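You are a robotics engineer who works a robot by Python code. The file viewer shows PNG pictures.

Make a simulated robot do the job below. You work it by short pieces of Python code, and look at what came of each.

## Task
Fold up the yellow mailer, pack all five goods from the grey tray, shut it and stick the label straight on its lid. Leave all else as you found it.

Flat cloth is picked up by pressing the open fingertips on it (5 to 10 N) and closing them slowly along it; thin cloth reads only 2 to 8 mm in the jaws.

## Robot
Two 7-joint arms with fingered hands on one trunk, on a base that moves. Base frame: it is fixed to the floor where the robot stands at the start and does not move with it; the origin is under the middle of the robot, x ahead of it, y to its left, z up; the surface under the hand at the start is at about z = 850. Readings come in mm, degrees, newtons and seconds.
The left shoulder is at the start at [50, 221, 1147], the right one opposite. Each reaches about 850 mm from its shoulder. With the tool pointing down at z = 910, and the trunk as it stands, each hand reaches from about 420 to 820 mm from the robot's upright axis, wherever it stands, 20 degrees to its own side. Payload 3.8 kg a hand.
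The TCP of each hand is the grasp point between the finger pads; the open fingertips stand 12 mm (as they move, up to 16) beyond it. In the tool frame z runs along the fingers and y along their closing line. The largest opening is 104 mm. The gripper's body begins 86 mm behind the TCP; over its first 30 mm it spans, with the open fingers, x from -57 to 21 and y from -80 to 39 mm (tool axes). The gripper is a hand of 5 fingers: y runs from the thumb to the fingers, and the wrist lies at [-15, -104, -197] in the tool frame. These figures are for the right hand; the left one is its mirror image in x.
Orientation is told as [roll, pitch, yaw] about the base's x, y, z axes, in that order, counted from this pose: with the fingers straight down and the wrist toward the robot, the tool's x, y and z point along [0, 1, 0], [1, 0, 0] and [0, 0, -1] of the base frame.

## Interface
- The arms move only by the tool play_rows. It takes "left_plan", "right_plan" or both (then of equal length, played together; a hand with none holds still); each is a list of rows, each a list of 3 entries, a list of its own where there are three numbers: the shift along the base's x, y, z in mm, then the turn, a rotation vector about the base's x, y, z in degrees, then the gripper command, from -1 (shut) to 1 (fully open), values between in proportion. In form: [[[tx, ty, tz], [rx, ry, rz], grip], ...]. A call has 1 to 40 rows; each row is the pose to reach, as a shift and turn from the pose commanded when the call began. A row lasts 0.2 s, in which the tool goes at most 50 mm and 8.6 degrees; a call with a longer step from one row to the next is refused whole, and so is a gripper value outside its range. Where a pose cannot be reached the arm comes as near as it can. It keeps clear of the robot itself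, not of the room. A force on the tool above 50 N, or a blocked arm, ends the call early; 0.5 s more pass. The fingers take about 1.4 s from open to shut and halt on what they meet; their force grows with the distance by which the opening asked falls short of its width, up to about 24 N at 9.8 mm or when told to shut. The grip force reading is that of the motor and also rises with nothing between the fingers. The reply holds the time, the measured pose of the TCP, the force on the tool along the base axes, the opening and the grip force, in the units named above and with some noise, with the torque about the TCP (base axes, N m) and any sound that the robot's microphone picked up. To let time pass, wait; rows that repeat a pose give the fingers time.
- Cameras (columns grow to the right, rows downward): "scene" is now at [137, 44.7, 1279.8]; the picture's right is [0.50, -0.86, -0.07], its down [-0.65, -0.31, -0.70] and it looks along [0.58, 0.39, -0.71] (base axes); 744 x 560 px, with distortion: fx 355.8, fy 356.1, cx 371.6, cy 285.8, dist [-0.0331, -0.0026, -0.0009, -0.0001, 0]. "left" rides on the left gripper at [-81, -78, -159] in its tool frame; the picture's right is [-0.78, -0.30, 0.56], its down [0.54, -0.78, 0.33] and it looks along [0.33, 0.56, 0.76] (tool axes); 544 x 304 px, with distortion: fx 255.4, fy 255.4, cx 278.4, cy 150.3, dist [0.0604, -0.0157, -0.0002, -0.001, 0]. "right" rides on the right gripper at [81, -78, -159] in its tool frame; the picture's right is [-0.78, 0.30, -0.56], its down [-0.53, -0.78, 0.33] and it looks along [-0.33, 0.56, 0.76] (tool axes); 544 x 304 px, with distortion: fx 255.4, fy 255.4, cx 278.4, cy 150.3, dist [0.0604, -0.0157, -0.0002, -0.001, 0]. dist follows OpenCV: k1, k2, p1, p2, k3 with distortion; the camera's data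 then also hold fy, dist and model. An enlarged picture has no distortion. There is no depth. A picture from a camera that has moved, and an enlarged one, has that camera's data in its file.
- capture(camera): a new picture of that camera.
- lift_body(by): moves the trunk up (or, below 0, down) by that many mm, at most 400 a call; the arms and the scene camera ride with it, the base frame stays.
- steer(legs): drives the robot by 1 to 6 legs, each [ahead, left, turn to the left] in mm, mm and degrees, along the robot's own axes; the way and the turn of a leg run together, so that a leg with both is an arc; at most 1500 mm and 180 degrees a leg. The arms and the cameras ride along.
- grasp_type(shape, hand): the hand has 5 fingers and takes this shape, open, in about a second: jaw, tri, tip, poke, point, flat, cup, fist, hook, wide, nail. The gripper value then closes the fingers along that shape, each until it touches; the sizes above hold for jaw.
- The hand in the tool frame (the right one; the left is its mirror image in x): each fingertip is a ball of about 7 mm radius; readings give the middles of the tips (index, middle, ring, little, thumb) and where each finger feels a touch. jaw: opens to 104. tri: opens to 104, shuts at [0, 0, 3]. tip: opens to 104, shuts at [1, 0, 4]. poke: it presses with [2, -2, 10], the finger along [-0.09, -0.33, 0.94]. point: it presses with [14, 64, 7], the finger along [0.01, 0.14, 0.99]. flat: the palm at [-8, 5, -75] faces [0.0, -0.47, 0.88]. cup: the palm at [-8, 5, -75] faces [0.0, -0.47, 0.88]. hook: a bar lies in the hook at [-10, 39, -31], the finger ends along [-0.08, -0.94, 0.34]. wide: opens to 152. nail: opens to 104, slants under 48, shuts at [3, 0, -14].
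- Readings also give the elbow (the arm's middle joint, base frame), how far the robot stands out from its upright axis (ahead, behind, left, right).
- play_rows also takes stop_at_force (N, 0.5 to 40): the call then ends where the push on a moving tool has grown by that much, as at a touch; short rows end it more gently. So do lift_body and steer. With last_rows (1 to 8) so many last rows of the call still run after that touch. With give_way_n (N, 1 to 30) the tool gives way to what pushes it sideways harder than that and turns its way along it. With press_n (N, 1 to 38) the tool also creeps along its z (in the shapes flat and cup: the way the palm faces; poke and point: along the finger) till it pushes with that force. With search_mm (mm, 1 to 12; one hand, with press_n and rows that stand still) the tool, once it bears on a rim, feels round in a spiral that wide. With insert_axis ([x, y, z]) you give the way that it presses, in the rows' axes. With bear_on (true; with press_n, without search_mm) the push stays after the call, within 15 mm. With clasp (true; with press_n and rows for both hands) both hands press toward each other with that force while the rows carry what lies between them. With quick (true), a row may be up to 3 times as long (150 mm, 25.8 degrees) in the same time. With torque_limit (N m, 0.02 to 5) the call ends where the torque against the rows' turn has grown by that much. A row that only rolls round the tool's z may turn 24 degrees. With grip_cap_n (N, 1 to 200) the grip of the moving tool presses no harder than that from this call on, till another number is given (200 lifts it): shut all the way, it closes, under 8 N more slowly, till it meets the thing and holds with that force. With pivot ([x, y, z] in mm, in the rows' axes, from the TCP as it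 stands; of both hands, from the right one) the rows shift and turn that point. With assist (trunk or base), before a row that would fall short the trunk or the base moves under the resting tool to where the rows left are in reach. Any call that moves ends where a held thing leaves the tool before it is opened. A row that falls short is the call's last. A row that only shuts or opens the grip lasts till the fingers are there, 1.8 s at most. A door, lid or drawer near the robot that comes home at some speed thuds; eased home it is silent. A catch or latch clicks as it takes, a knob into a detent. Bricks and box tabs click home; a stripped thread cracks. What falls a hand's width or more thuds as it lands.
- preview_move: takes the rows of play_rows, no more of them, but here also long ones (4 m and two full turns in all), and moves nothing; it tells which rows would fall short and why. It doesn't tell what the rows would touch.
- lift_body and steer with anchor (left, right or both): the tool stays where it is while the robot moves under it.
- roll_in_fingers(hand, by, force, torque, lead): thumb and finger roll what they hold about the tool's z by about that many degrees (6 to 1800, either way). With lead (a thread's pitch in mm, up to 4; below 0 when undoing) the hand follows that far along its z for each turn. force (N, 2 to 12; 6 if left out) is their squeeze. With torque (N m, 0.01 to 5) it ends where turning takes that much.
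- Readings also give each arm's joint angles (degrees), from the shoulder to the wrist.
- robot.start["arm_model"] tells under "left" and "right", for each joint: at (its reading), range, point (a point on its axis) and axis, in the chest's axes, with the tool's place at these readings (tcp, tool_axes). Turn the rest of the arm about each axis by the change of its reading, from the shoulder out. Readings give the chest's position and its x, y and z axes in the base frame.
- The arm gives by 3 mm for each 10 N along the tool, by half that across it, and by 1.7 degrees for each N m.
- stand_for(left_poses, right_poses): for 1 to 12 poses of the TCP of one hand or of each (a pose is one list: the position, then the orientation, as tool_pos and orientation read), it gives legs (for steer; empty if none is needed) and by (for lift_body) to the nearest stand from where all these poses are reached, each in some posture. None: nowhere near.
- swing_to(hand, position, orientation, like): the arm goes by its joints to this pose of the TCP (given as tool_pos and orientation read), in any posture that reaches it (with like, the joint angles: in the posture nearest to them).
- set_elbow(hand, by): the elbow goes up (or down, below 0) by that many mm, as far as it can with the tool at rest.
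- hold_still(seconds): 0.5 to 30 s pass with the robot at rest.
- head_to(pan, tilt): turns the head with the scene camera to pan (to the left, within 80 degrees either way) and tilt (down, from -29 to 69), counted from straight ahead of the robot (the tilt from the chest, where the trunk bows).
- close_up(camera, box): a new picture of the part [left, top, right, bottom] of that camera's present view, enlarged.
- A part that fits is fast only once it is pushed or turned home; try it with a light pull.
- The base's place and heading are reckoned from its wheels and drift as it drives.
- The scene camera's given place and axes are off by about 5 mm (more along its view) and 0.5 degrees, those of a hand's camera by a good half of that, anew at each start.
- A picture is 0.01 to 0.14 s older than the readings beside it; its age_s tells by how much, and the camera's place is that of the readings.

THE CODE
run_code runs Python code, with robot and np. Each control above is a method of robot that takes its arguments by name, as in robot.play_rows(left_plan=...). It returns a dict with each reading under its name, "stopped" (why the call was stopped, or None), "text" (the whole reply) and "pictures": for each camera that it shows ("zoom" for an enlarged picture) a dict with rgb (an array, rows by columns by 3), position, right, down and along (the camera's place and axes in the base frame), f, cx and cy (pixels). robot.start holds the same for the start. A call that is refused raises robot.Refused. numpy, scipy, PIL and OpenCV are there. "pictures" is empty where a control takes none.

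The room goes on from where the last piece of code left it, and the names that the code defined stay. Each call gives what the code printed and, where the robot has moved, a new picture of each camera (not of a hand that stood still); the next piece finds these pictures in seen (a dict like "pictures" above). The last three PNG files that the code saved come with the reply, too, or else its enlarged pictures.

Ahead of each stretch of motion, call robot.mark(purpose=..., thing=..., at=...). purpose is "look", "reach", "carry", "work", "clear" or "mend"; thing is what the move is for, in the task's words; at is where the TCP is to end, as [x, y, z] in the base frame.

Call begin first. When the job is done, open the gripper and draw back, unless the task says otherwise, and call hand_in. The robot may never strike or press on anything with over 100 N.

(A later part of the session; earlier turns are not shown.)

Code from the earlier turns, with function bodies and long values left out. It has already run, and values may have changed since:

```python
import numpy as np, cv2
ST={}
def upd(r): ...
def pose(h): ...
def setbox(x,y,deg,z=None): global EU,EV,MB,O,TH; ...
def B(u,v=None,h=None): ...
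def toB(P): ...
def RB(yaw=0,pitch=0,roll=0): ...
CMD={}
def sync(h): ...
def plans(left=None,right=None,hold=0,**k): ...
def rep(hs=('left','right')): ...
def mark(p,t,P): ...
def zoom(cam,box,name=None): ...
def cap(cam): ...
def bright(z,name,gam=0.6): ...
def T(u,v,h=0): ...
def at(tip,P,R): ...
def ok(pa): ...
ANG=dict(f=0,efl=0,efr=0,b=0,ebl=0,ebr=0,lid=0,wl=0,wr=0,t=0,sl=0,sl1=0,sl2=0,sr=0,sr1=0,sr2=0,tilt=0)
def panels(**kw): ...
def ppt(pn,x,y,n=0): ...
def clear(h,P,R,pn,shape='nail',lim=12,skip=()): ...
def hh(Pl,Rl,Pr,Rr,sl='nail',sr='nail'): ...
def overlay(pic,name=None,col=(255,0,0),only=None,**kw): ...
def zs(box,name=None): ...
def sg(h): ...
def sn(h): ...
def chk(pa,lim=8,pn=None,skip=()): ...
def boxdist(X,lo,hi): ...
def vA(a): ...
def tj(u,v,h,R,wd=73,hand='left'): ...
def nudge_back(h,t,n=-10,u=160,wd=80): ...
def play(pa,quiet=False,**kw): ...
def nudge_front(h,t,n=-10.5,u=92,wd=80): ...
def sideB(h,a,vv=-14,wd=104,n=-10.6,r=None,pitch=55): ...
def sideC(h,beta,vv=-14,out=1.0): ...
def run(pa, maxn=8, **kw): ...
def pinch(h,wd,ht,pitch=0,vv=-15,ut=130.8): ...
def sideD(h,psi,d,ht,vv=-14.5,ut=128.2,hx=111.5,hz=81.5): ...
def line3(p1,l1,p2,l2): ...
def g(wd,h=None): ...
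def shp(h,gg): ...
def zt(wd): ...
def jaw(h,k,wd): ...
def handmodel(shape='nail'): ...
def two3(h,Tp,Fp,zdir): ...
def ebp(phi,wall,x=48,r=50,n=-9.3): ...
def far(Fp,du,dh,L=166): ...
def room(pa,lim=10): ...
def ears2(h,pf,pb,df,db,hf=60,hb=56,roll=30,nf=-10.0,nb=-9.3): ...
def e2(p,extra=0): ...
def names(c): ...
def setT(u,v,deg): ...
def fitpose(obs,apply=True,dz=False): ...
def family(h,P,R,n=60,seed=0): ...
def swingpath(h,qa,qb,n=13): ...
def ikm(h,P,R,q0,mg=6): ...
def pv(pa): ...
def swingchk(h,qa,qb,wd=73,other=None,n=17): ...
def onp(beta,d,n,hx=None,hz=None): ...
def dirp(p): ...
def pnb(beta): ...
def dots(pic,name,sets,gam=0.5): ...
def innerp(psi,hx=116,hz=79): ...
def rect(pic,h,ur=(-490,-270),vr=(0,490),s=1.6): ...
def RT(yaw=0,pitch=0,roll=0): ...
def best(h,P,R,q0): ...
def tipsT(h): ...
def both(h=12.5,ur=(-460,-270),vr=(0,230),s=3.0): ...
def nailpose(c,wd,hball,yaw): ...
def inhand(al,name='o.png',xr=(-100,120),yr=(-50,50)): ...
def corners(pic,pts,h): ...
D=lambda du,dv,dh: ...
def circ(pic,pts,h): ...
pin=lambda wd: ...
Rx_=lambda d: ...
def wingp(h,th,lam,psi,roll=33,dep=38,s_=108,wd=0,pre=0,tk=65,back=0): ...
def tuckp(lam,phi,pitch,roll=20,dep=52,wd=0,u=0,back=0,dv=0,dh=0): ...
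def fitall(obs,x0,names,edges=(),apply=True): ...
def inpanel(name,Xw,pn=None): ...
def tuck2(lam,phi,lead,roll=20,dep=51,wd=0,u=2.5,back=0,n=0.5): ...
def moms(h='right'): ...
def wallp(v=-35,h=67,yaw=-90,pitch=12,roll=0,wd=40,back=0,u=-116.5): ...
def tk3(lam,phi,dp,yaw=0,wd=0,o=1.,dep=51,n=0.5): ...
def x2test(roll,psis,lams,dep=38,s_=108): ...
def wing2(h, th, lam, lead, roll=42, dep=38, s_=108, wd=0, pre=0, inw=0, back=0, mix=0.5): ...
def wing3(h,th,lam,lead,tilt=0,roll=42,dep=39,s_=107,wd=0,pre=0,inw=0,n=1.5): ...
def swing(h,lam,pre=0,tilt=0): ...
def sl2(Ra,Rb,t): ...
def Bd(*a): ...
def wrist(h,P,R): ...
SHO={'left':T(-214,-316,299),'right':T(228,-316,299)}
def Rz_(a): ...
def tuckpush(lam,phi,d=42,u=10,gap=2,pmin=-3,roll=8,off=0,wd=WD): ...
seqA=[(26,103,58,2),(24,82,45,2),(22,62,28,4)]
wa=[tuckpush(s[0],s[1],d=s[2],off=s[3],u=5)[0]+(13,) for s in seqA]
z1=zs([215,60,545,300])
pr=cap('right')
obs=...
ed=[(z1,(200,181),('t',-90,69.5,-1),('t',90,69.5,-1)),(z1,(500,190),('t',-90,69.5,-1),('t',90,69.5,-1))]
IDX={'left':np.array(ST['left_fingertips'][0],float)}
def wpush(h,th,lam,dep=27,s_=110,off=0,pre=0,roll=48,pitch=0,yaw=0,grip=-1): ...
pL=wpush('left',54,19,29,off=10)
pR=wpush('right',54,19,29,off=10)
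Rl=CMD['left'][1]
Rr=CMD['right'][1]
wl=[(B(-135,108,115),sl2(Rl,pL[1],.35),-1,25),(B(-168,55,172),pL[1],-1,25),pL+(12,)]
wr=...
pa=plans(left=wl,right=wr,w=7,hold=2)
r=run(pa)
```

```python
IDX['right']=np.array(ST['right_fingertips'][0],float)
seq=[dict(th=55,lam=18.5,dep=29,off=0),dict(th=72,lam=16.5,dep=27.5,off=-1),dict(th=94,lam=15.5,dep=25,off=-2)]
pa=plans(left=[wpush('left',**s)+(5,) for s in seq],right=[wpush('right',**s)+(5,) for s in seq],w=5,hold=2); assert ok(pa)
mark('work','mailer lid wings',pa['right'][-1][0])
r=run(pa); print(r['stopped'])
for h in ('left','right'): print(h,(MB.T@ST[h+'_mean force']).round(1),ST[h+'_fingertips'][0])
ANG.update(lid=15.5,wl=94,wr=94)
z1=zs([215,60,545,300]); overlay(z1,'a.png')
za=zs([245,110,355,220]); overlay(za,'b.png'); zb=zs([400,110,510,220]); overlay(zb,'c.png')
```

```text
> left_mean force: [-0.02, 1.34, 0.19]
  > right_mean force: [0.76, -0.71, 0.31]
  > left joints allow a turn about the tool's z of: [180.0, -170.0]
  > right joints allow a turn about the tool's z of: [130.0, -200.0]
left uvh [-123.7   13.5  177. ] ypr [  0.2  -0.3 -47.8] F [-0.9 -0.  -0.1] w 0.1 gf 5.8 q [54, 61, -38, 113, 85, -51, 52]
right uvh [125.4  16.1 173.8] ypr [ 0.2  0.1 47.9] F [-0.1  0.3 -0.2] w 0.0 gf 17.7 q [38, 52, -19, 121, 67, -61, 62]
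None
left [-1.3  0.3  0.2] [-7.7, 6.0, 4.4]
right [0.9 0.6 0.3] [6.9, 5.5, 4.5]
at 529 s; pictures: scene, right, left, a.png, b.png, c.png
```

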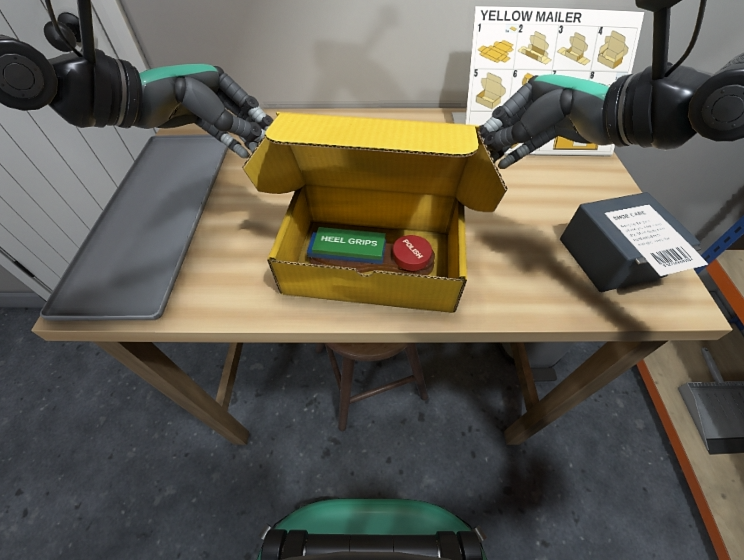

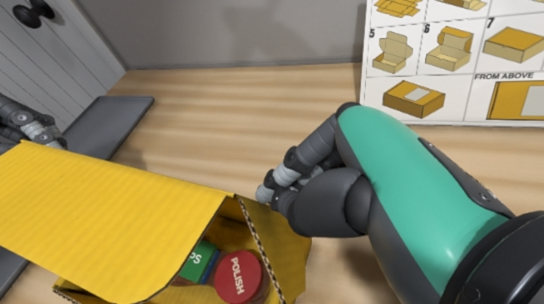

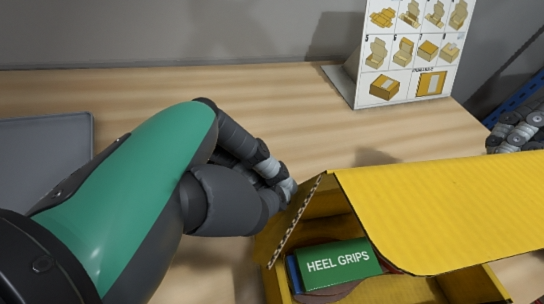

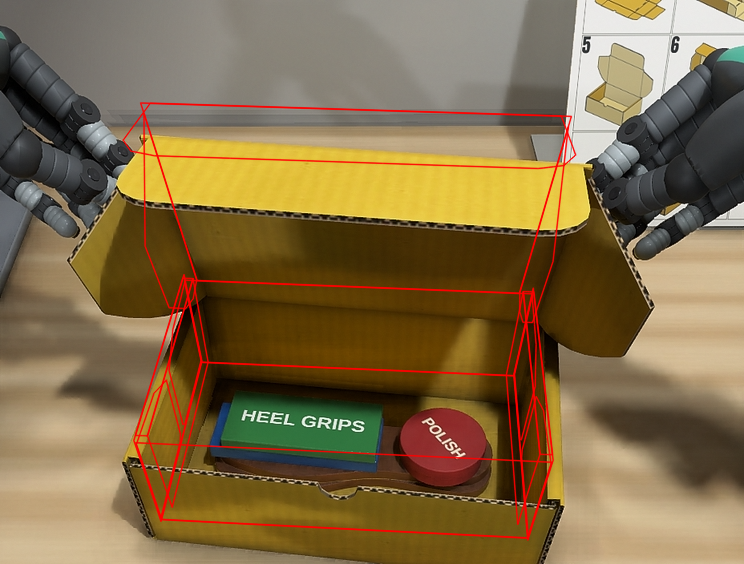

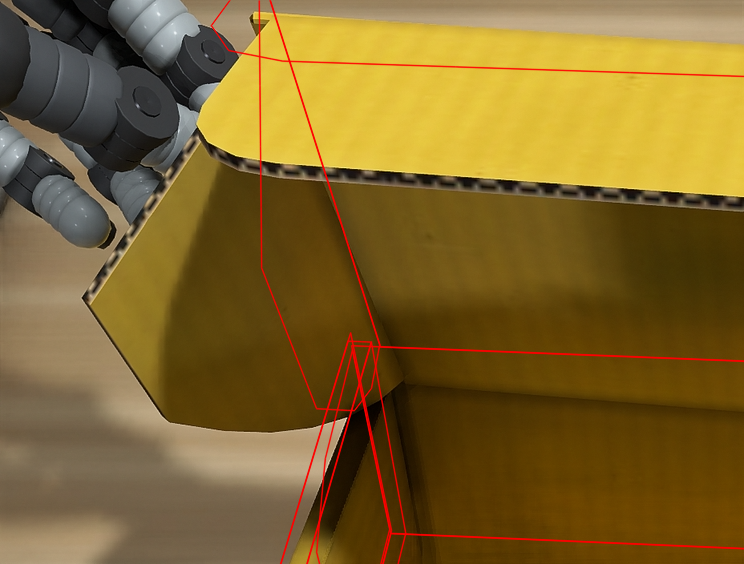

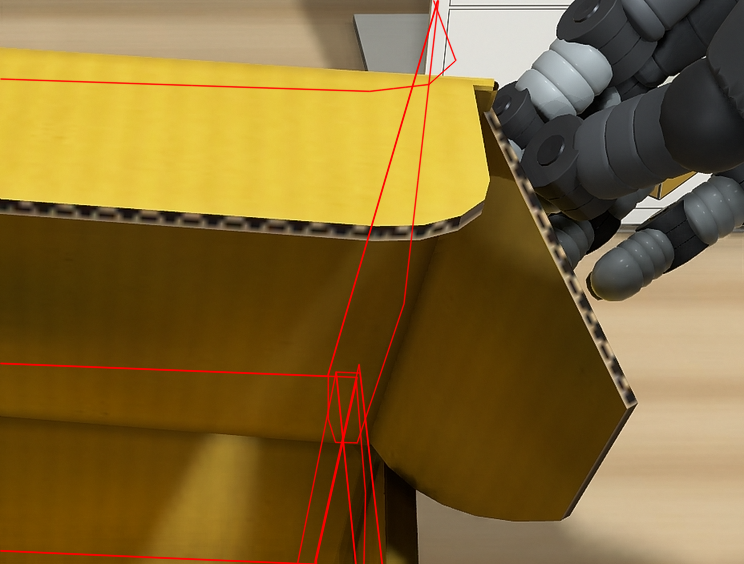

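```python
z1=zs([215,80,545,330]); bright(z1,'a.png',0.7); pr=cap('right'); pl=cap('left'); bright(pr,'c.png',0.6); bright(pl,'b.png',0.6)
```

```text
at 532 s; pictures: a.png, c.png, b.png
```

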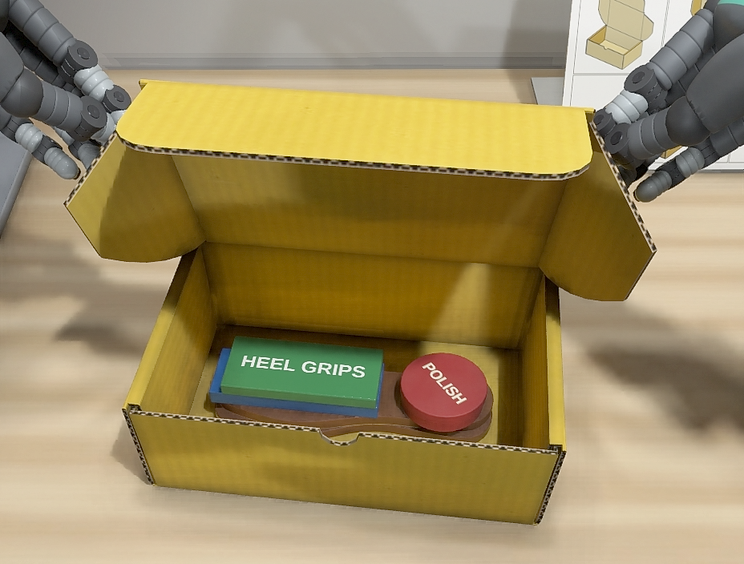

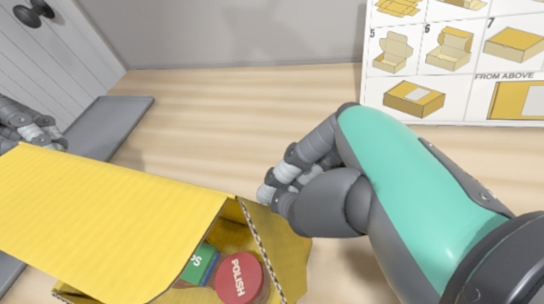

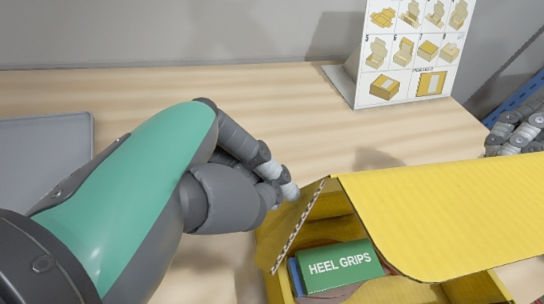

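```python
obs=[(z1,(139,80),('lid',-111,143.5,-2)),(z1,(594,110),('lid',111,143.5,-2)),(z1,(340,433),(0,-75.6,77)),(z1,(151,484),(-122,-76,0)),(z1,(539,524),(122,-76,0)),(z1,(122,408),(-122,-76,79)),(z1,(566,451),(122,-76,79)),
(z1,(66,204),('wl',114,66,-1.1)),(z1,(101,258),('wl',61,66,-1.1)),(z1,(654,251),('wr',114,66,-1.1)),(z1,(625,300),('wr',61,66,-1.1)),(z1,(204,242),('lid',-109,0,0)),(z1,(540,267),('lid',109,0,0)),(pr,(234,194),('lid',111,143.5,-2)),(pr,(22,142),('lid',-111,143.5,-2)),(pl,(331,174),('lid',-111,143.5,-2)),(pl,(272,272),('wl',114,66,-1.1))]
ed=[(z1,(200,151),('t',-90,69.5,-1),('t',90,69.5,-1)),(z1,(500,174),('t',-90,69.5,-1),('t',90,69.5,-1))]
x=fitall(obs,[20,65,58,58],['lid','t','wl','wr'],ed); overlay(z1,'a.png')
r=None
rep(); 
for h in ('left','right'):
    P,R=pose(h); print(h,[inpanel('w'+sn(h),P+R@np.array(t)).round(1) for t in ST[h+'_fingertips']])
```

```text
pose [  4.9 119.4  -6.4] {'lid': np.float64(20.5), 't': np.float64(62.4), 'wl': np.float64(54.1), 'wr': np.float64(54.3)} res [0.8, 0.2, 0.4, -0.5, -0.0, -1.1, 0.8, 3.2, -1.1, 2.2, 0.6, 0.7, -0.4, -0.4, -0.3, 1.1, 0.2, 0.8, 0.8, -0.3, -0.5, 0.7, 2.2, -0.5, -3.2, -0.3, 2.9, 0.9, 0.3, -1.5, -4.5, 0.3, -2.3, 0.4, -0.5, 0.5]
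left uvh [-131.1   30.5  177. ] ypr [  3.4  -0.3 -47.8] F [-0.9 -0.1 -0.1] w 0.1 gf 5.8 q [54, 61, -38, 113, 85, -51, 52]
right uvh [117.5  47.1 173.8] ypr [ 3.4  0.1 47.9] F [-0.2  0.3 -0.2] w 0.0 gf 17.7 q [38, 52, -19, 121, 67, -61, 62]
left [array([108.9,   7.1, -10.9]), array([ 97. ,  21.5, -16.7]), array([ 89.1,  36.3, -23.8]), array([ 87.3,  46.1, -40.3]), array([108. ,  18.1, -12.7])]
right [array([100. , -11.4,  -7.2]), array([ 87.8,   1.3, -14.1]), array([ 78.8,  10.8, -22.9]), array([ 75.7,  19.8, -40.3]), array([ 97.2,  -2.7, -11.1])]
at 532 s; pictures: a.png
```

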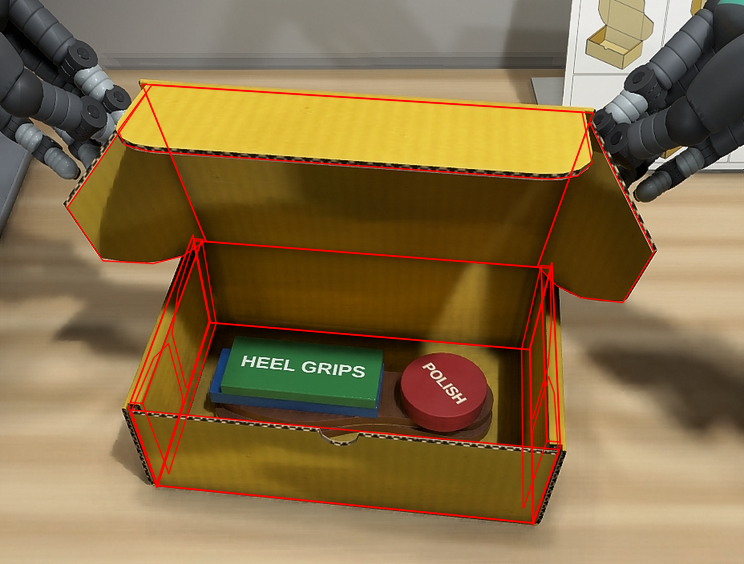

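```python
def wing4(h,th,lam,psi,tilt,roll=42,dep=29,s_=113,wd=0,pre=0,inw=0,n=0,back=0):
    s=sg(h); pn=panels(lid=lam,wl=th,wr=th,b=90)
    c=np.array(ppt(pn['w'+sn(h)],s_,dep,n),float)-pre*(Rx_(lam)@np.array([0,0,1.]))-np.array([s*inw,0,0])
    R_=MB@Rx_(tilt)@MB.T@RB(-s*psi,0,s*roll)
    return (B(*c)-R_@np.array([0,0,3.+back]),R_,g(wd))
W={}
for h in ('left','right'):
    s=sg(h); P,R=CMD[h][:2]
    pb=wing4(h,54,20.5,50,16,wd=34,back=46); pg_=wing4(h,54,20.5,50,16,wd=34)
    W[h]=[(P-R[:,2]*30+Bd(0,6,0),R,g(10),14),(B(s*172,22,212),sl2(R,pb[1],.5),g(34),20),pb+(18,),pg_+(13,)]
    print(h,toB(pb[0]).round(0),toB(pg_[0]).round(0))
pa=plans(left=W['left'],right=W['right'],w=7); chk({k:v[2:] for k,v in pa.items()},lim=9); room(pa); print(ok(pa))
for h in pa:
    q=np.array(ST[h+'_joint angles'],float)
    for i,p in enumerate(pa[h]):
        q,e1,e2_=ikm(h,p[0],p[1],q,mg=2)
        if i%3==0 or i==len(pa[h])-1: print(h[0],toB(p[0]).round(0),round((p[2]+1)*52),q.round(0),round(e1,1),round(np.linalg.norm(wrist(h,p[0],p[1])-SHO[h])))
```

```text
left [-148.  -21.  203.] [-128.   11.  177.]
right [148. -21. 203.] [128.  11. 177.]
14 rows; near: {} hands (126, 'cam', 'cam', 13)
room {}
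PREVIEW left hand would fall short: row 11, 12, 13 (row 11: joint 4 at its end (1 is at the shoulder); short by 15.0 mm and 6.0 degrees; another posture of the arm reaches the last pose; with assist the robot looks for a place from which the rows are in reach)
right hand would fall short: row 8, 9, 10, 11, 12, 13, 14, 15, 16 (row 8: joint 4 at its end (1 is at the shoulder); short by 4.0 mm and 2.0 degrees; the last pose is in reach with the trunk moved by 50.0 mm; with assist the robot looks for a place from which the rows are in reach)
left fingertips at the last pose, as now bent (base frame): [[412.0, 390.0, 1032.0], [406.0, 401.0, 1016.0], [397.0, 409.0, 1006.0], [382.0, 421.0, 1001.0], [409.0, 404.0, 1030.0]]
right fingertips at the last pose, as now bent (base frame): [[448.0, 144.0, 1030.0], [450.0, 132.0, 1014.0], [438.0, 124.0, 1005.0], [427.0, 108.0, 999.0], [447.0, 136.0, 1024.0]]
False
l [-133.   33.  177.] 1 [ 54.  61. -38. 112.  85. -51.  51.] 0.0 394
l [-156.   34.  198.] 14 [ 54.  65. -35. 114.  84. -50.  55.] 0.0 388
l [-171.   23.  211.] 33 [ 47.  73. -31. 129.  56. -47.  90.] 0.0 323
l [-155.   -9.  206.] 34 [ 66.  75. -56. 142.  28. -63. 127.] 7.6 248
l [-139.   -6.  191.] 34 [ 112.   66. -108.  142.   20.  -74.  150.] 11.6 246
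l [-128.   11.  177.] 34 [ 110.   63. -110.  141.   14.  -75.  154.] 0.0 265
r [119.  48. 177.] 1 [ 38.  52. -19. 121.  68. -61.  62.] 0.0 361
r [145.  48. 198.] 15 [ 35.  56. -14. 125.  66. -61.  67.] 0.0 344
r [170.  24. 211.] 32 [ 22.  58.  -5. 141.  41. -69.  93.] 0.0 267
r [156.  -6. 206.] 34 [ 161.   47. -145.  142.   47.  -65.  166.] 30.2 214
r [140.  -8. 192.] 34 [ 120.   46. -113.  142.   33. -103.  170.] 20.2 227
r [128.  11. 177.] 34 [ 118.   48. -116.  142.   24.  -98.  170.] 6.7 251
at 534 s; pictures: scene
```

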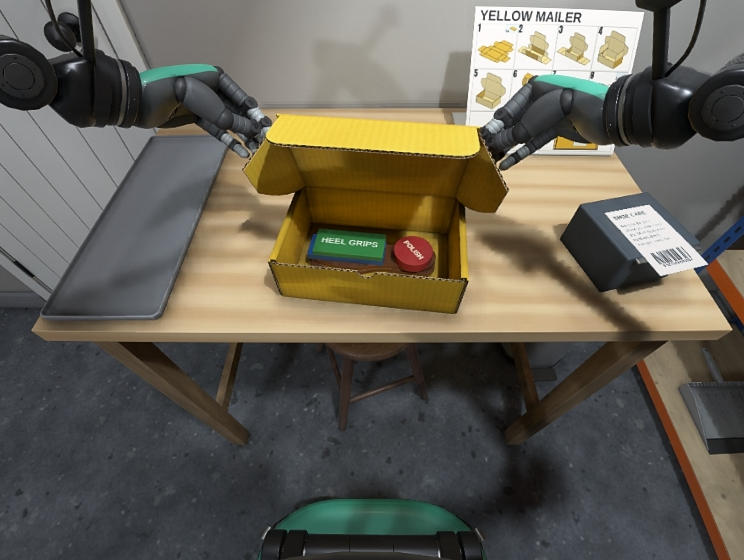

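```python
for psi,tilt,roll in [(35,8,35),(30,5,35),(35,0,35),(40,0,30),(40,5,20),(30,10,42),(25,5,42),(45,0,25)]:
    o=[]
    for h in ('left','right'):
        o.append([round(np.linalg.norm(wrist(h,*wing4(h,54,20.5,psi,tilt,roll=roll,back=b)[:2])-SHO[h])) for b in (42,0)])
    c={}
    for b in (42,30,15,0):
        p=wing4('right',54,20.5,psi,tilt,roll=roll,back=b,wd=32)
        for k,v_ in clear('right',p[0],p[1],panels(),shape=shp('right',p[2]),lim=9).items(): c[k]=min(c.get(k,99),v_)
    print((psi,tilt,roll),o,c)
```

```text
(35, 8, 35) [[277, 292], [241, 262]] {}
(30, 5, 35) [[295, 305], [253, 269]] {}
(35, 0, 35) [[306, 314], [269, 282]] {}
(40, 0, 30) [[314, 321], [288, 298]] {('thb', 't'): 3.6}
(40, 5, 20) [[323, 329], [305, 313]] {('thb', 't'): -1.3}
(30, 10, 42) [[273, 288], [222, 247]] {}
(25, 5, 42) [[299, 307], [243, 260]] {('ttip', 'wr'): 8.5}
(45, 0, 25) [[329, 334], [311, 319]] {('thb', 't'): -3.2}
at 534 s; pictures: none, as the robot has not moved
```

```python
print(ST['robot x, y, heading'])
pa=plans(left=[W['left'][0],(B(-182,48,212),W['left'][0][1],g(30),20)],right=[W['right'][0],(B(182,66,212),W['right'][0][1],g(30),20)],w=7); chk({k:v[2:] for k,v in pa.items()},lim=9); assert ok(pa)
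mark('mend','mailer lid wings',pa['right'][-1][0])
r=run(pa)
r=robot.steer(legs=[[-60,0,0]]); upd(r); print(r['stopped'],ST['robot x, y, heading'])
sync('left'); sync('right'); rep()
SHO={'left':T(-214,-376,299),'right':T(228,-376,299)}
z1=zs([225,70,525,300]); overlay(z1,'a.png'); overlay(cap('left'),'b.png'); overlay(cap('right'),'c.png')
```

```text
[-48.9, 135.5, 15.4]
5 rows; near: {} hands (254, 'itip', 'itip', 0)
  > left joints allow a turn about the tool's z of: [120.0, -140.0]
  > right joints allow a turn about the tool's z of: [160.0, -150.0]
left uvh [-182.5   46.3  214.8] ypr [  3.3  -0.3 -47.8] F [-0.6  0.5  0.6] w 23.0 gf 0.0 q [58, 62, -34, 104, 94, -57, 43]
right uvh [183.5  66.5 211.8] ypr [ 3.4  0.2 47.9] F [-0.4 -0.1  0.1] w 28.0 gf 0.1 q [38, 57, -11, 114, 80, -64, 52]
None [-106.5, 123.1, 15.5]
left uvh [-175.   -10.5  213. ] ypr [  3.2  -0.  -47.9] F [ 0.1  1.1 -1.4] w 29.5 gf 0.0 q [58, 62, -34, 105, 93, -57, 43]
right uvh [191.4   8.9 211. ] ypr [ 3.4 -0.  47.9] F [-0.5 -0.1  0.3] w 29.4 gf 0.1 q [38, 57, -11, 114, 80, -64, 52]
at 540 s; pictures: scene, right, left, a.png, b.png, c.png
```

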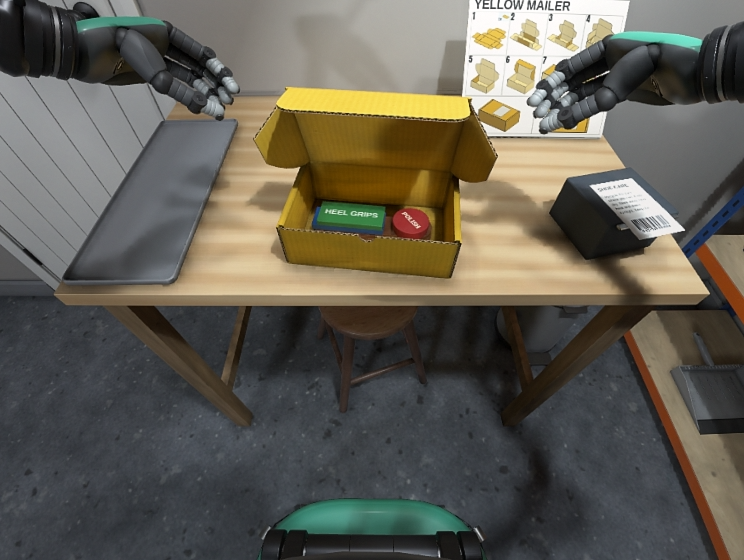

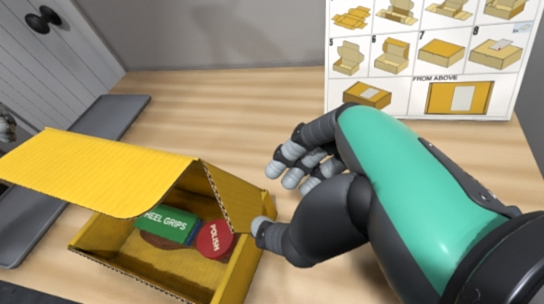

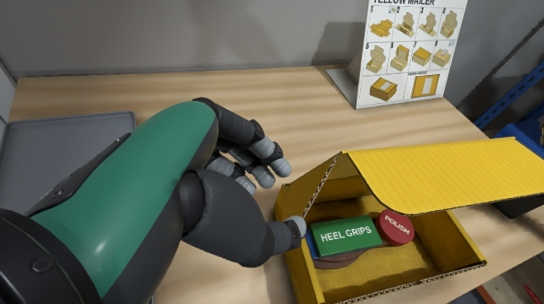

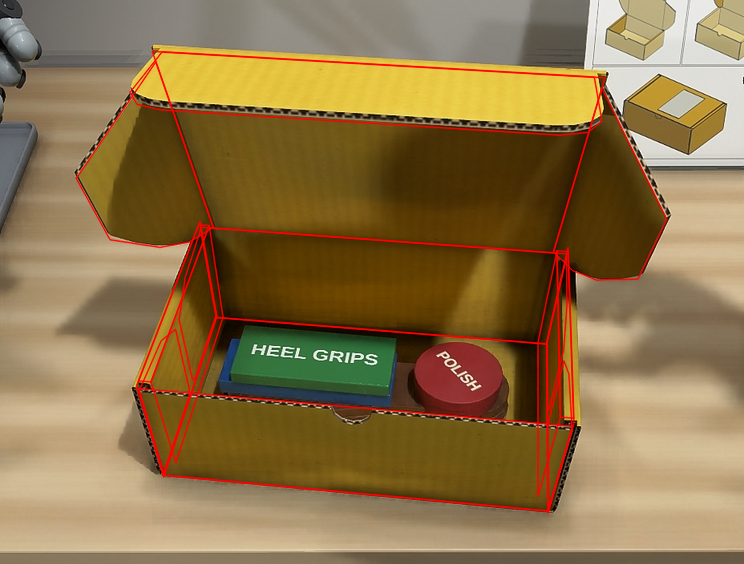

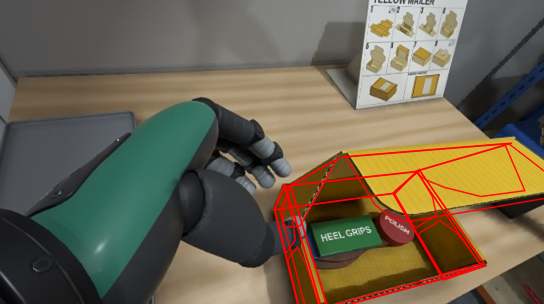

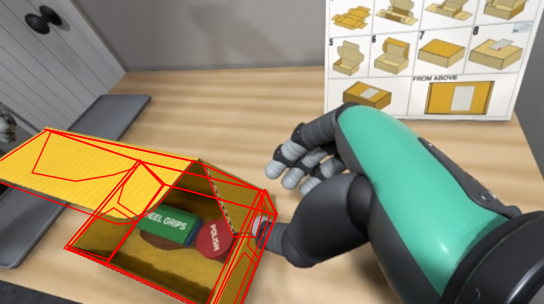

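```python
ANG.update(lid=20,wl=54,wr=54,t=62.5)
W={}
for h in ('left','right'):
    s=sg(h); P,R=CMD[h][:2]
    pb=wing4(h,54,20,50,17,dep=31,s_=112,wd=34,back=44); pg_=wing4(h,54,20,50,17,dep=31,s_=112,wd=34)
    W[h]=[(B(s*170,-8,212),sl2(R,pb[1],.55),g(34),20),pb+(18,),pg_+(13,)]
pa=plans(left=W['left'],right=W['right'],w=7); chk(pa,lim=9); room(pa); assert ok(pa)
mark('reach','mailer lid wings',pa['right'][-1][0])
r=run(pa); print(r['stopped'])
overlay(cap('left'),'b.png'); overlay(cap('right'),'c.png')
```

```text
13 rows; near: {} hands (129, 'cam', 'cam', 12)
room {}
  > left joints allow a turn about the tool's z of: [350.0, -80.0]
  > right joints allow a turn about the tool's z of: [50.0, -360.0]
left uvh [-129.7    9.8  177.2] ypr [ 51.2  11.  -55. ] F [-0.7  0.1 -0.2] w 31.9 gf 0.1 q [48, 49, -45, 129, 6, -74, 119]
right uvh [129.1   9.1 177.4] ypr [-51.2  10.8  55.2] F [ 0.1 -0.8 -0.8] w 32.9 gf 0.0 q [40, 36, -42, 134, -11, -94, 117]
None
at 544 s; pictures: scene, right, left, b.png, c.png
```

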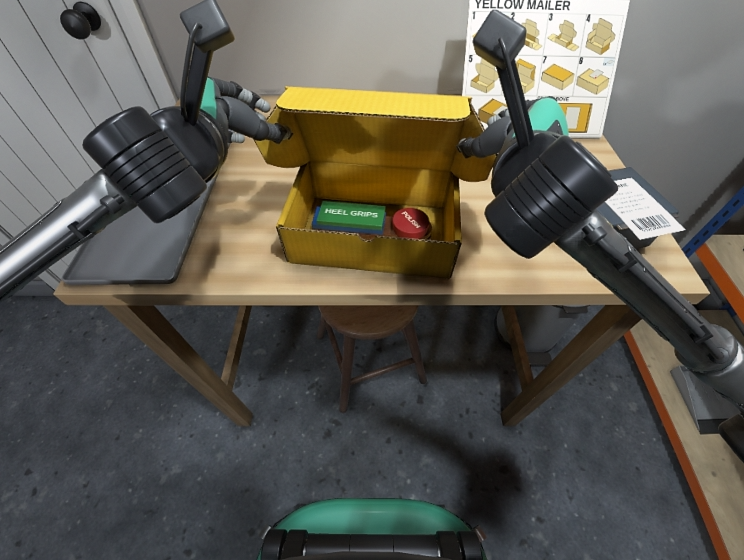

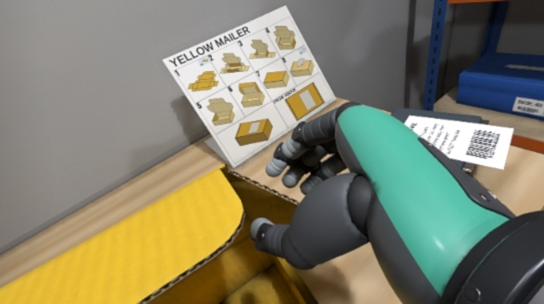

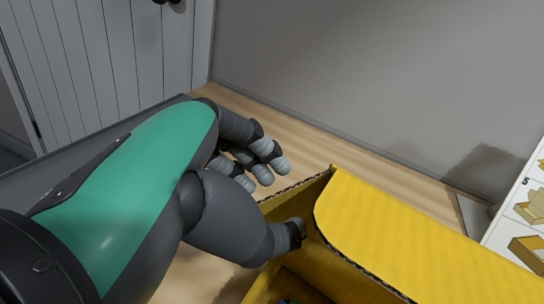

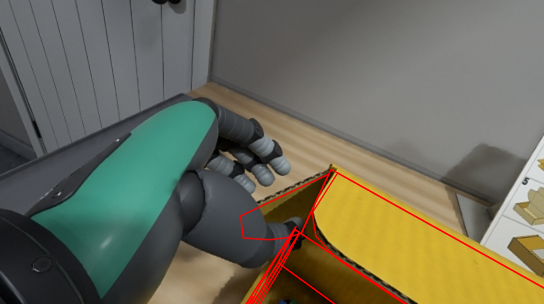

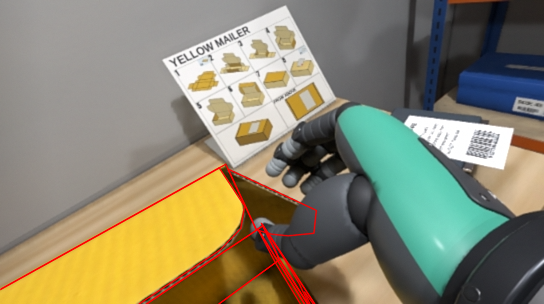

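```python
mark('work','mailer lid wings',CMD['right'][0])
pa=plans(left=[CMD['left'][:2]+(-1,)],right=[CMD['right'][:2]+(-1,)],hold=2)
r=run(pa,grip_cap_n=200)
TB0=np.array([4.9,119.4,-6.4]); TB1=np.array([5,131,0.])
W={'left':[],'right':[]}
for t in (0.5,1):
    setT(*(TB0+(TB1-TB0)*t))
    for h in W: W[h].append(wing4(h,54+6*t,20-14*t,50+6*t,17-12*t,dep=31,s_=112,pre=1*t,n=1*t)+(7,))
pa=plans(left=W['left'],right=W['right'],w=4,hold=2); assert ok(pa)
r=run(pa); print(r['stopped'])
for h in ('left','right'): print(h,(MB.T@ST[h+'_mean force']).round(1),(MB.T@ST[h+'_wrist_torque']*1000).round(0))
ANG.update(lid=6,wl=60,wr=60)
z1=zs([225,30,525,290]); overlay(z1,'a.png'); overlay(cap('left'),'b.png'); overlay(cap('right'),'c.png')
```

```text
> left_mean force: [-0.04, 0.15, 0.36]
  > left_touch: [[-4.2, 3.4, 3.0], [11.5, 1.5, 2.4], [27.6, 0.9, 0.5], -, [-0.6, 0.0, 0.4]]
  > right_mean force: [0.1, -0.34, 0.03]
  > right_touch: [[10.1, 1.2, 3.1], [-11.5, -0.8, 4.2], [-27.2, -0.6, 0.7], -, [2.6, -2.1, 2.1]]
  > left joints allow a turn about the tool's z of: [350.0, -80.0]
  > right joints allow a turn about the tool's z of: [50.0, -360.0]
left uvh [-129.5    9.7  177.7] ypr [ 51.2  11.1 -55.2] F [0.8 0.8 2.7] w 5.1 gf 23.5 q [48, 49, -45, 129, 6, -74, 119]
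right uvh [129.4   8.2 176.1] ypr [-51.2  10.8  55.2] F [-0.3 -0.7 -0.4] w 0.0 gf 24.1 q [40, 36, -42, 133, -12, -94, 117]
  > left_mean force: [0.57, -1.09, 0.74]
  > left_touch: [[-1.8, 2.7, 2.3], [11.5, 3.0, 3.5], [27.9, 1.3, 0.5], -, [0.9, -1.8, 0.9]]
  > right_mean force: [-0.17, 0.71, -0.57]
  > right_touch: [[6.8, 1.0, 4.4], [-9.7, -0.1, 4.0], [-28.1, -0.5, 0.7], -, [-0.2, -1.4, 2.5]]
  > left joints allow a turn about the tool's z of: [100.0, -60.0]
  > right joints allow a turn about the tool's z of: [60.0, -100.0]
left uvh [-126.3   33.9  188.6] ypr [ 56.4   3.1 -45.8] F [ 0.5 -0.2  1. ] w 5.1 gf 24.3 q [59, 35, -46, 119, 11, -97, 116]
right uvh [125.9  33.4 187.8] ypr [-56.2   2.9  46.3] F [-0.2  0.1 -0.6] w 0.0 gf 24.4 q [51, 28, -37, 120, 3, -98, 109]
None
left [1.2 0.3 0.7] [ 82. 113.   0.]
right [-0.7  0.  -0.6] [ 19. -46.  30.]
at 550 s; pictures: scene, right, left, a.png, b.png, c.png
```

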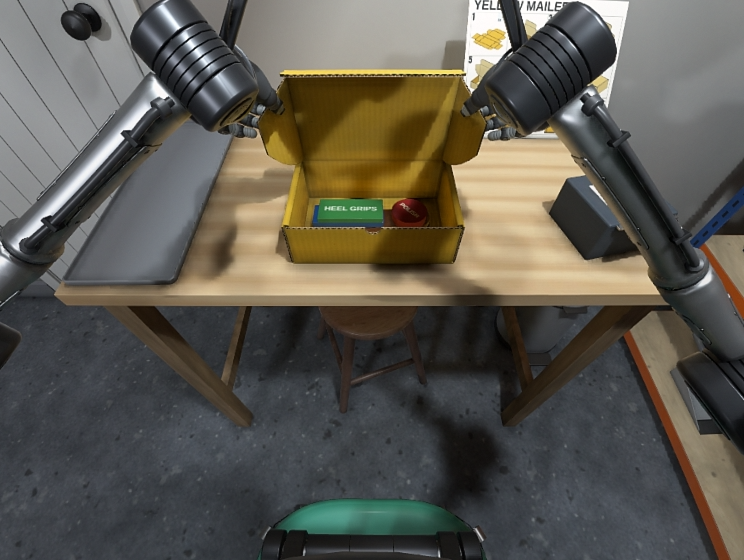

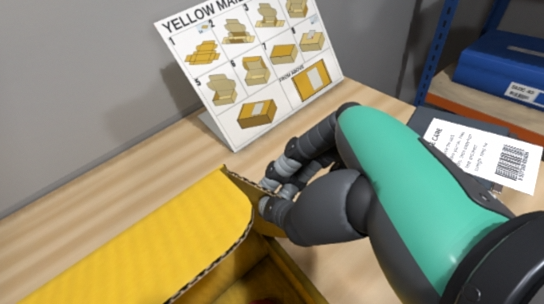

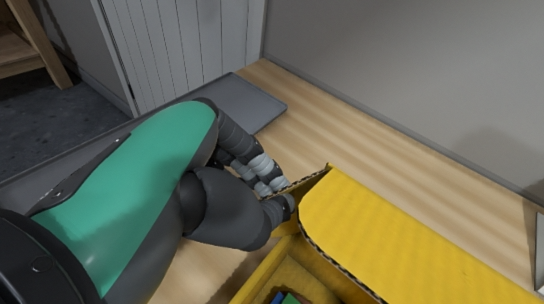

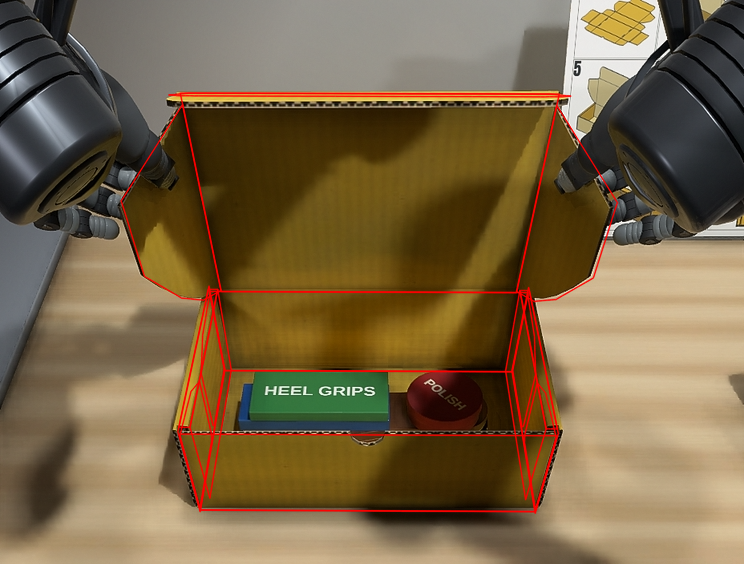

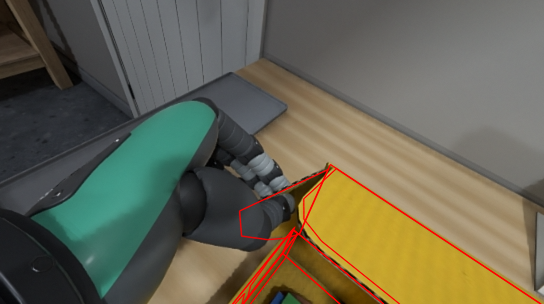

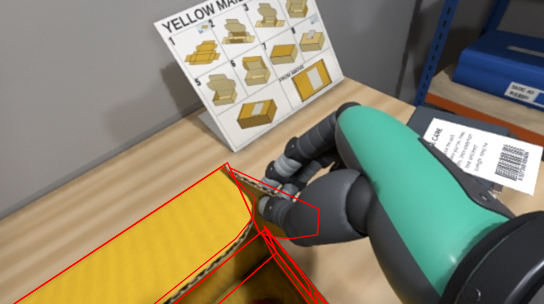

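```python
W={h:[wing4(h,78,6,60,8,dep=31,s_=112,pre=1.5,n=1.5,inw=1)+(5,),wing4(h,96,6,63,9,dep=31,s_=112,pre=2,n=1.5,inw=2)+(5,)] for h in ('left','right')}
pa=plans(left=W['left'],right=W['right'],w=4,hold=2); assert ok(pa)
print(hh(*pa['left'][-1][:2],*pa['right'][-1][:2],shp('left',-1),shp('right',-1)))
r=run(pa,grip_cap_n=9); print(r['stopped'])
for h in ('left','right'): print(h,(MB.T@ST[h+'_mean force']).round(1),(MB.T@ST[h+'_wrist_torque']*1000).round(0))
ANG.update(lid=6,wl=96,wr=96)
z1=zs([255,120,495,280]); overlay(z1,'a.png')
za=zs([260,100,350,190]); bright(za,'b.png',0.55); zb=zs([400,100,490,190]); bright(zb,'c.png',0.55)
```

```text
(33, 'cam', 'cam')
  > left_mean force: [-2.99, 6.28, 2.45]
  > left_touch: [[-6.3, 8.6, 6.3], -, -, -, [1.0, -0.9, -2.0]]
  > right_mean force: [1.63, -7.02, -0.22]
  > right_touch: [[7.7, 8.3, 6.4], [-8.9, 0.5, 5.1], -, -, [-0.6, -1.7, -1.4]]
  > left joints allow a turn about the tool's z of: [360.0, -50.0]
  > right joints allow a turn about the tool's z of: [40.0, -120.0]
left uvh [-107.3   28.1  186.7] ypr [ 64.    4.  -50.3] F [-6.6 -1.9  2.8] w 5.2 gf 8.7 q [60, 30, -51, 118, 1, -103, 125]
right uvh [105.4  29.3 187. ] ypr [-63.7   4.3  50.1] F [ 8.5 -0.7 -0.7] w 0.0 gf 8.7 q [52, 23, -43, 118, -8, -104, 116]
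None
left [-6.8 -1.3  2.4] [ 17. -15. 210.]
right [ 7.2 -0.3 -0.2] [   3.   51. -180.]
at 551 s; pictures: scene, right, left, a.png, b.png, c.png
```

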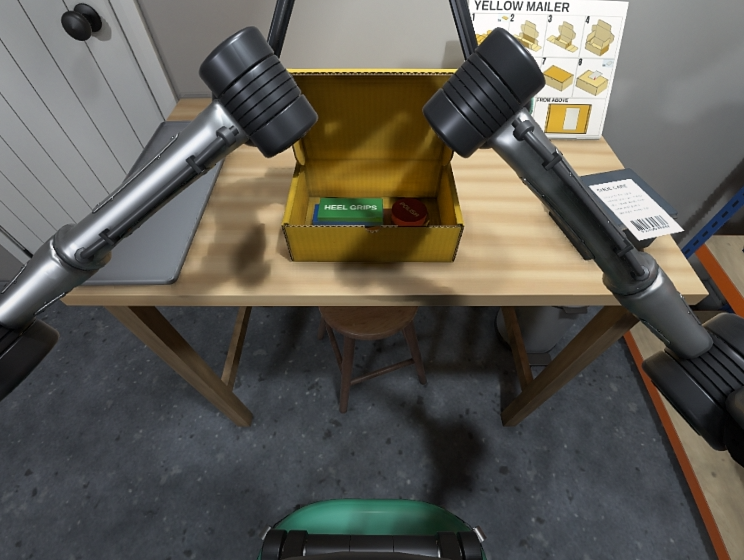

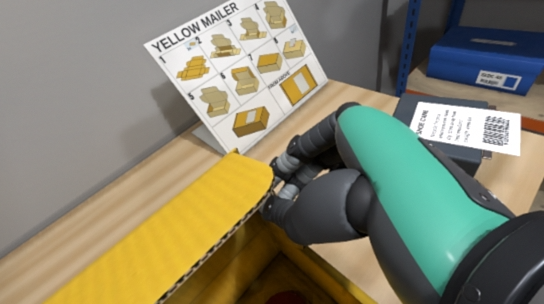

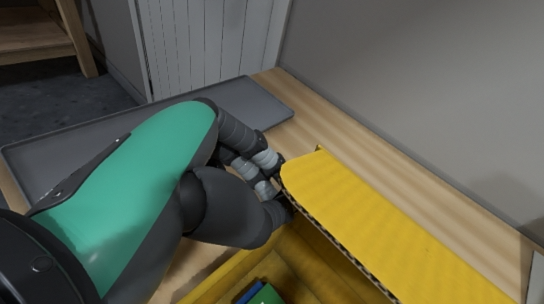

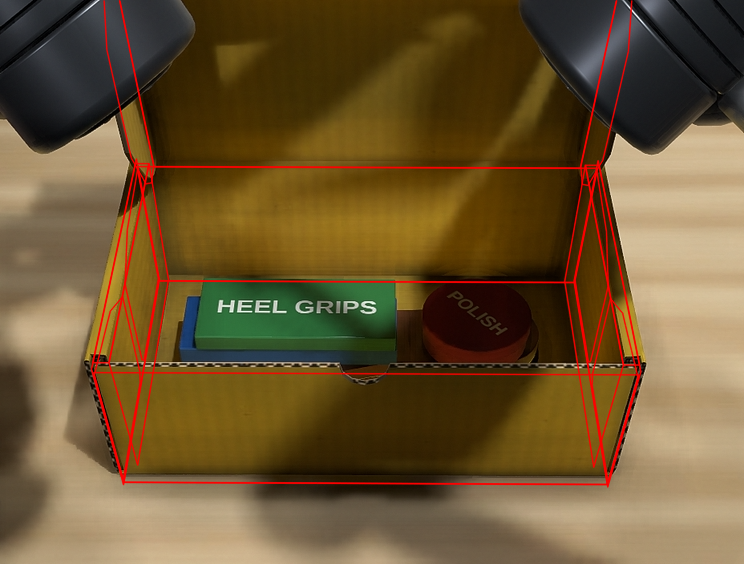

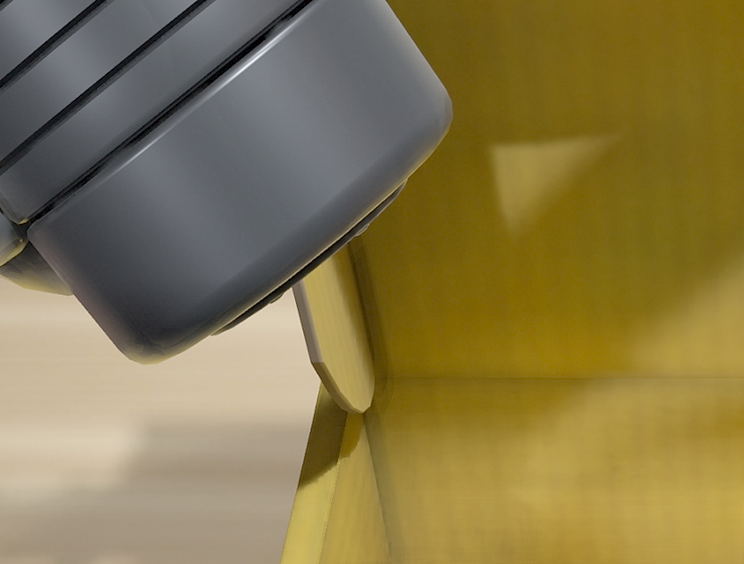

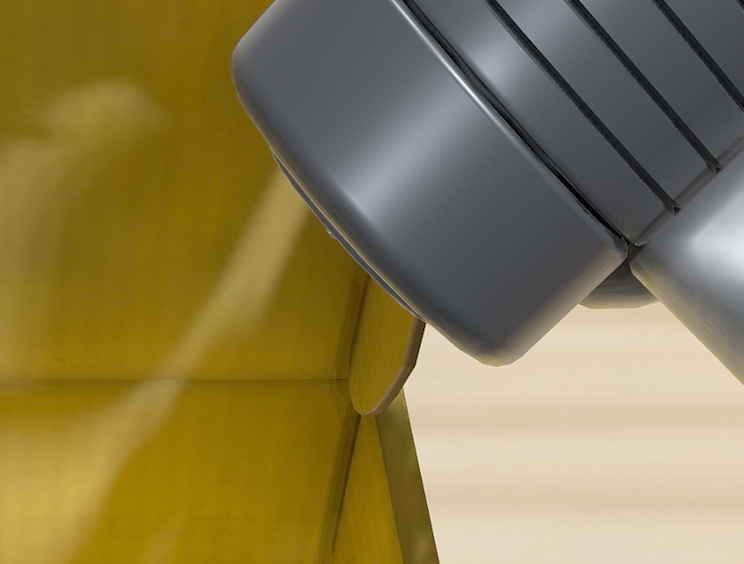

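```python
obs=[(z1,(116,472),(-122,-76,0)),(z1,(616,476),(122,-76,0)),(z1,(85,361),(-122,-76,79)),(z1,(646,364),(122,-76,79)),(z1,(365,365),(0,-75.6,77)),
(za,(316,363),('wl',61,66,-1.1)),(zb,(412,366),('wr',61,66,-1.1))]
ed=[(za,(600,378),('lid',-100,0,0),('lid',100,0,0)),(zb,(100,380),('lid',-100,0,0),('lid',100,0,0))]
x=fitall(obs,[6,92,92],['lid','wl','wr'],ed)
for h in ('left','right'):
    P,R=pose(h); print(h,[inpanel('w'+sn(h),P+R@np.array(t)).round(1) for t in ST[h+'_fingertips']])
overlay(za,'b.png'); overlay(zb,'c.png')
```

```text
pose [  5.  137.8  -0.1] {'lid': np.float64(7.0), 'wl': np.float64(94.6), 'wr': np.float64(93.7)} res [1.5, 2.3, -2.5, 1.6, 0.7, -0.1, -0.6, -0.2, 0.1, -0.1, -0.0, -0.2, -0.0, 0.2, 1.0, 1.0]
left [array([115.9,  26.9,  -7.5]), array([105.8,  41. , -10.4]), array([ 96.3,  54.6, -14.1]), array([ 93.7,  69.8, -26.7]), array([114.4,  40.6,   6.2])]
right [array([115.5,  25.2,  -4.4]), array([104.4,  39.6,  -5.8]), array([ 96.5,  53.3, -10.1]), array([ 94.9,  70. , -19.9]), array([113.4,  39.3,   8.6])]
at 551 s; pictures: b.png, c.png
```

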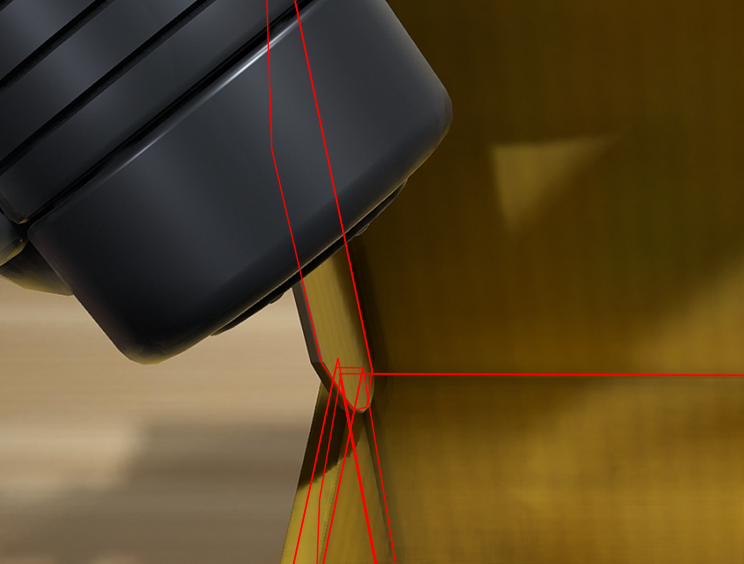

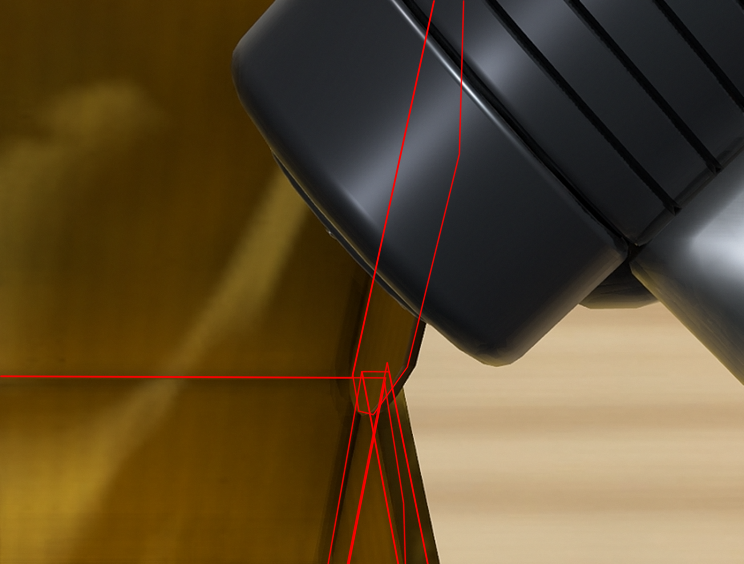

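```python
C0={h:(CMD[h][0].copy(),CMD[h][1].copy()) for h in ('left','right')}; HG=B(0,74.5,77.5); L0=7.
sq=[(17,1,2),(28,1,2),(39,1,0),(51,1,-4)]
pa=plans(left=[swing('left',*s)+(9,) for s in sq],right=[swing('right',*s)+(9,) for s in sq],w=4,hold=2); assert ok(pa)
for h in pa: print(clear(h,*pa[h][-1][:2],panels(lid=50),shape=shp(h,-1),lim=6))
mark('work','mailer lid',pa['right'][-1][0])
r=run(pa); print(r['stopped'],r.get('heard'))
for h in ('left','right'): print(h,(MB.T@ST[h+'_mean force']).round(1),(MB.T@ST[h+'_wrist_torque']*1000).round(0))
ANG.update(lid=50)
z1=zs([225,90,525,300]); overlay(z1,'a.png')
bright(zoom('left',[200,130,544,304]),'b.png',0.5); bright(zoom('right',[0,130,344,304]),'c.png',0.5)
```

```text
{('ttip', 'wl'): 2.4, ('thb', 'wl'): 1.4, ('itip', 'wl'): -6.8, ('fin', 'wl'): 2.6, ('itip', 'sl'): 4.6, ('itip', 'sl1'): 4.6}
{('ttip', 'wr'): 3.1, ('thb', 'wr'): 1.8, ('itip', 'wr'): -6.7, ('fin', 'wr'): 2.0, ('itip', 'sr'): 4.6, ('itip', 'sr1'): 4.6}
  > left_mean force: [-3.16, 6.43, 2.34]
  > left_touch: [[-8.0, 10.4, 6.6], -, -, -, [3.9, -3.0, -2.1]]
  > right_mean force: [2.43, -6.69, 0.97]
  > right_touch: [[7.5, 6.2, 6.0], [-8.1, 1.6, 7.2], -, -, [-1.4, -2.7, -0.6]]
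  > left joints allow a turn about the tool's z of: [350.0, -120.0]
  > right joints allow a turn about the tool's z of: [120.0, -350.0]
left uvh [-106.3  -35.   122.2] ypr [ 72.3  19.9 -88.1] F [-7.3 -0.8  1.7] w 5.5 gf 9.1 q [41, 39, -73, 118, -58, -90, 162]
right uvh [104.9 -36.4 122.5] ypr [-72.2  20.1  87.9] F [7.1 0.4 1.3] w 1.5 gf 9.5 q [33, 36, -65, 119, -62, -86, 158]
None None
left [-7.  -1.4  2.3] [  10. -117.  100.]
right [7.1 0.6 1. ] [  -8.  126. -120.]
at 554 s; pictures: scene, right, left, a.png, b.png, c.png
```

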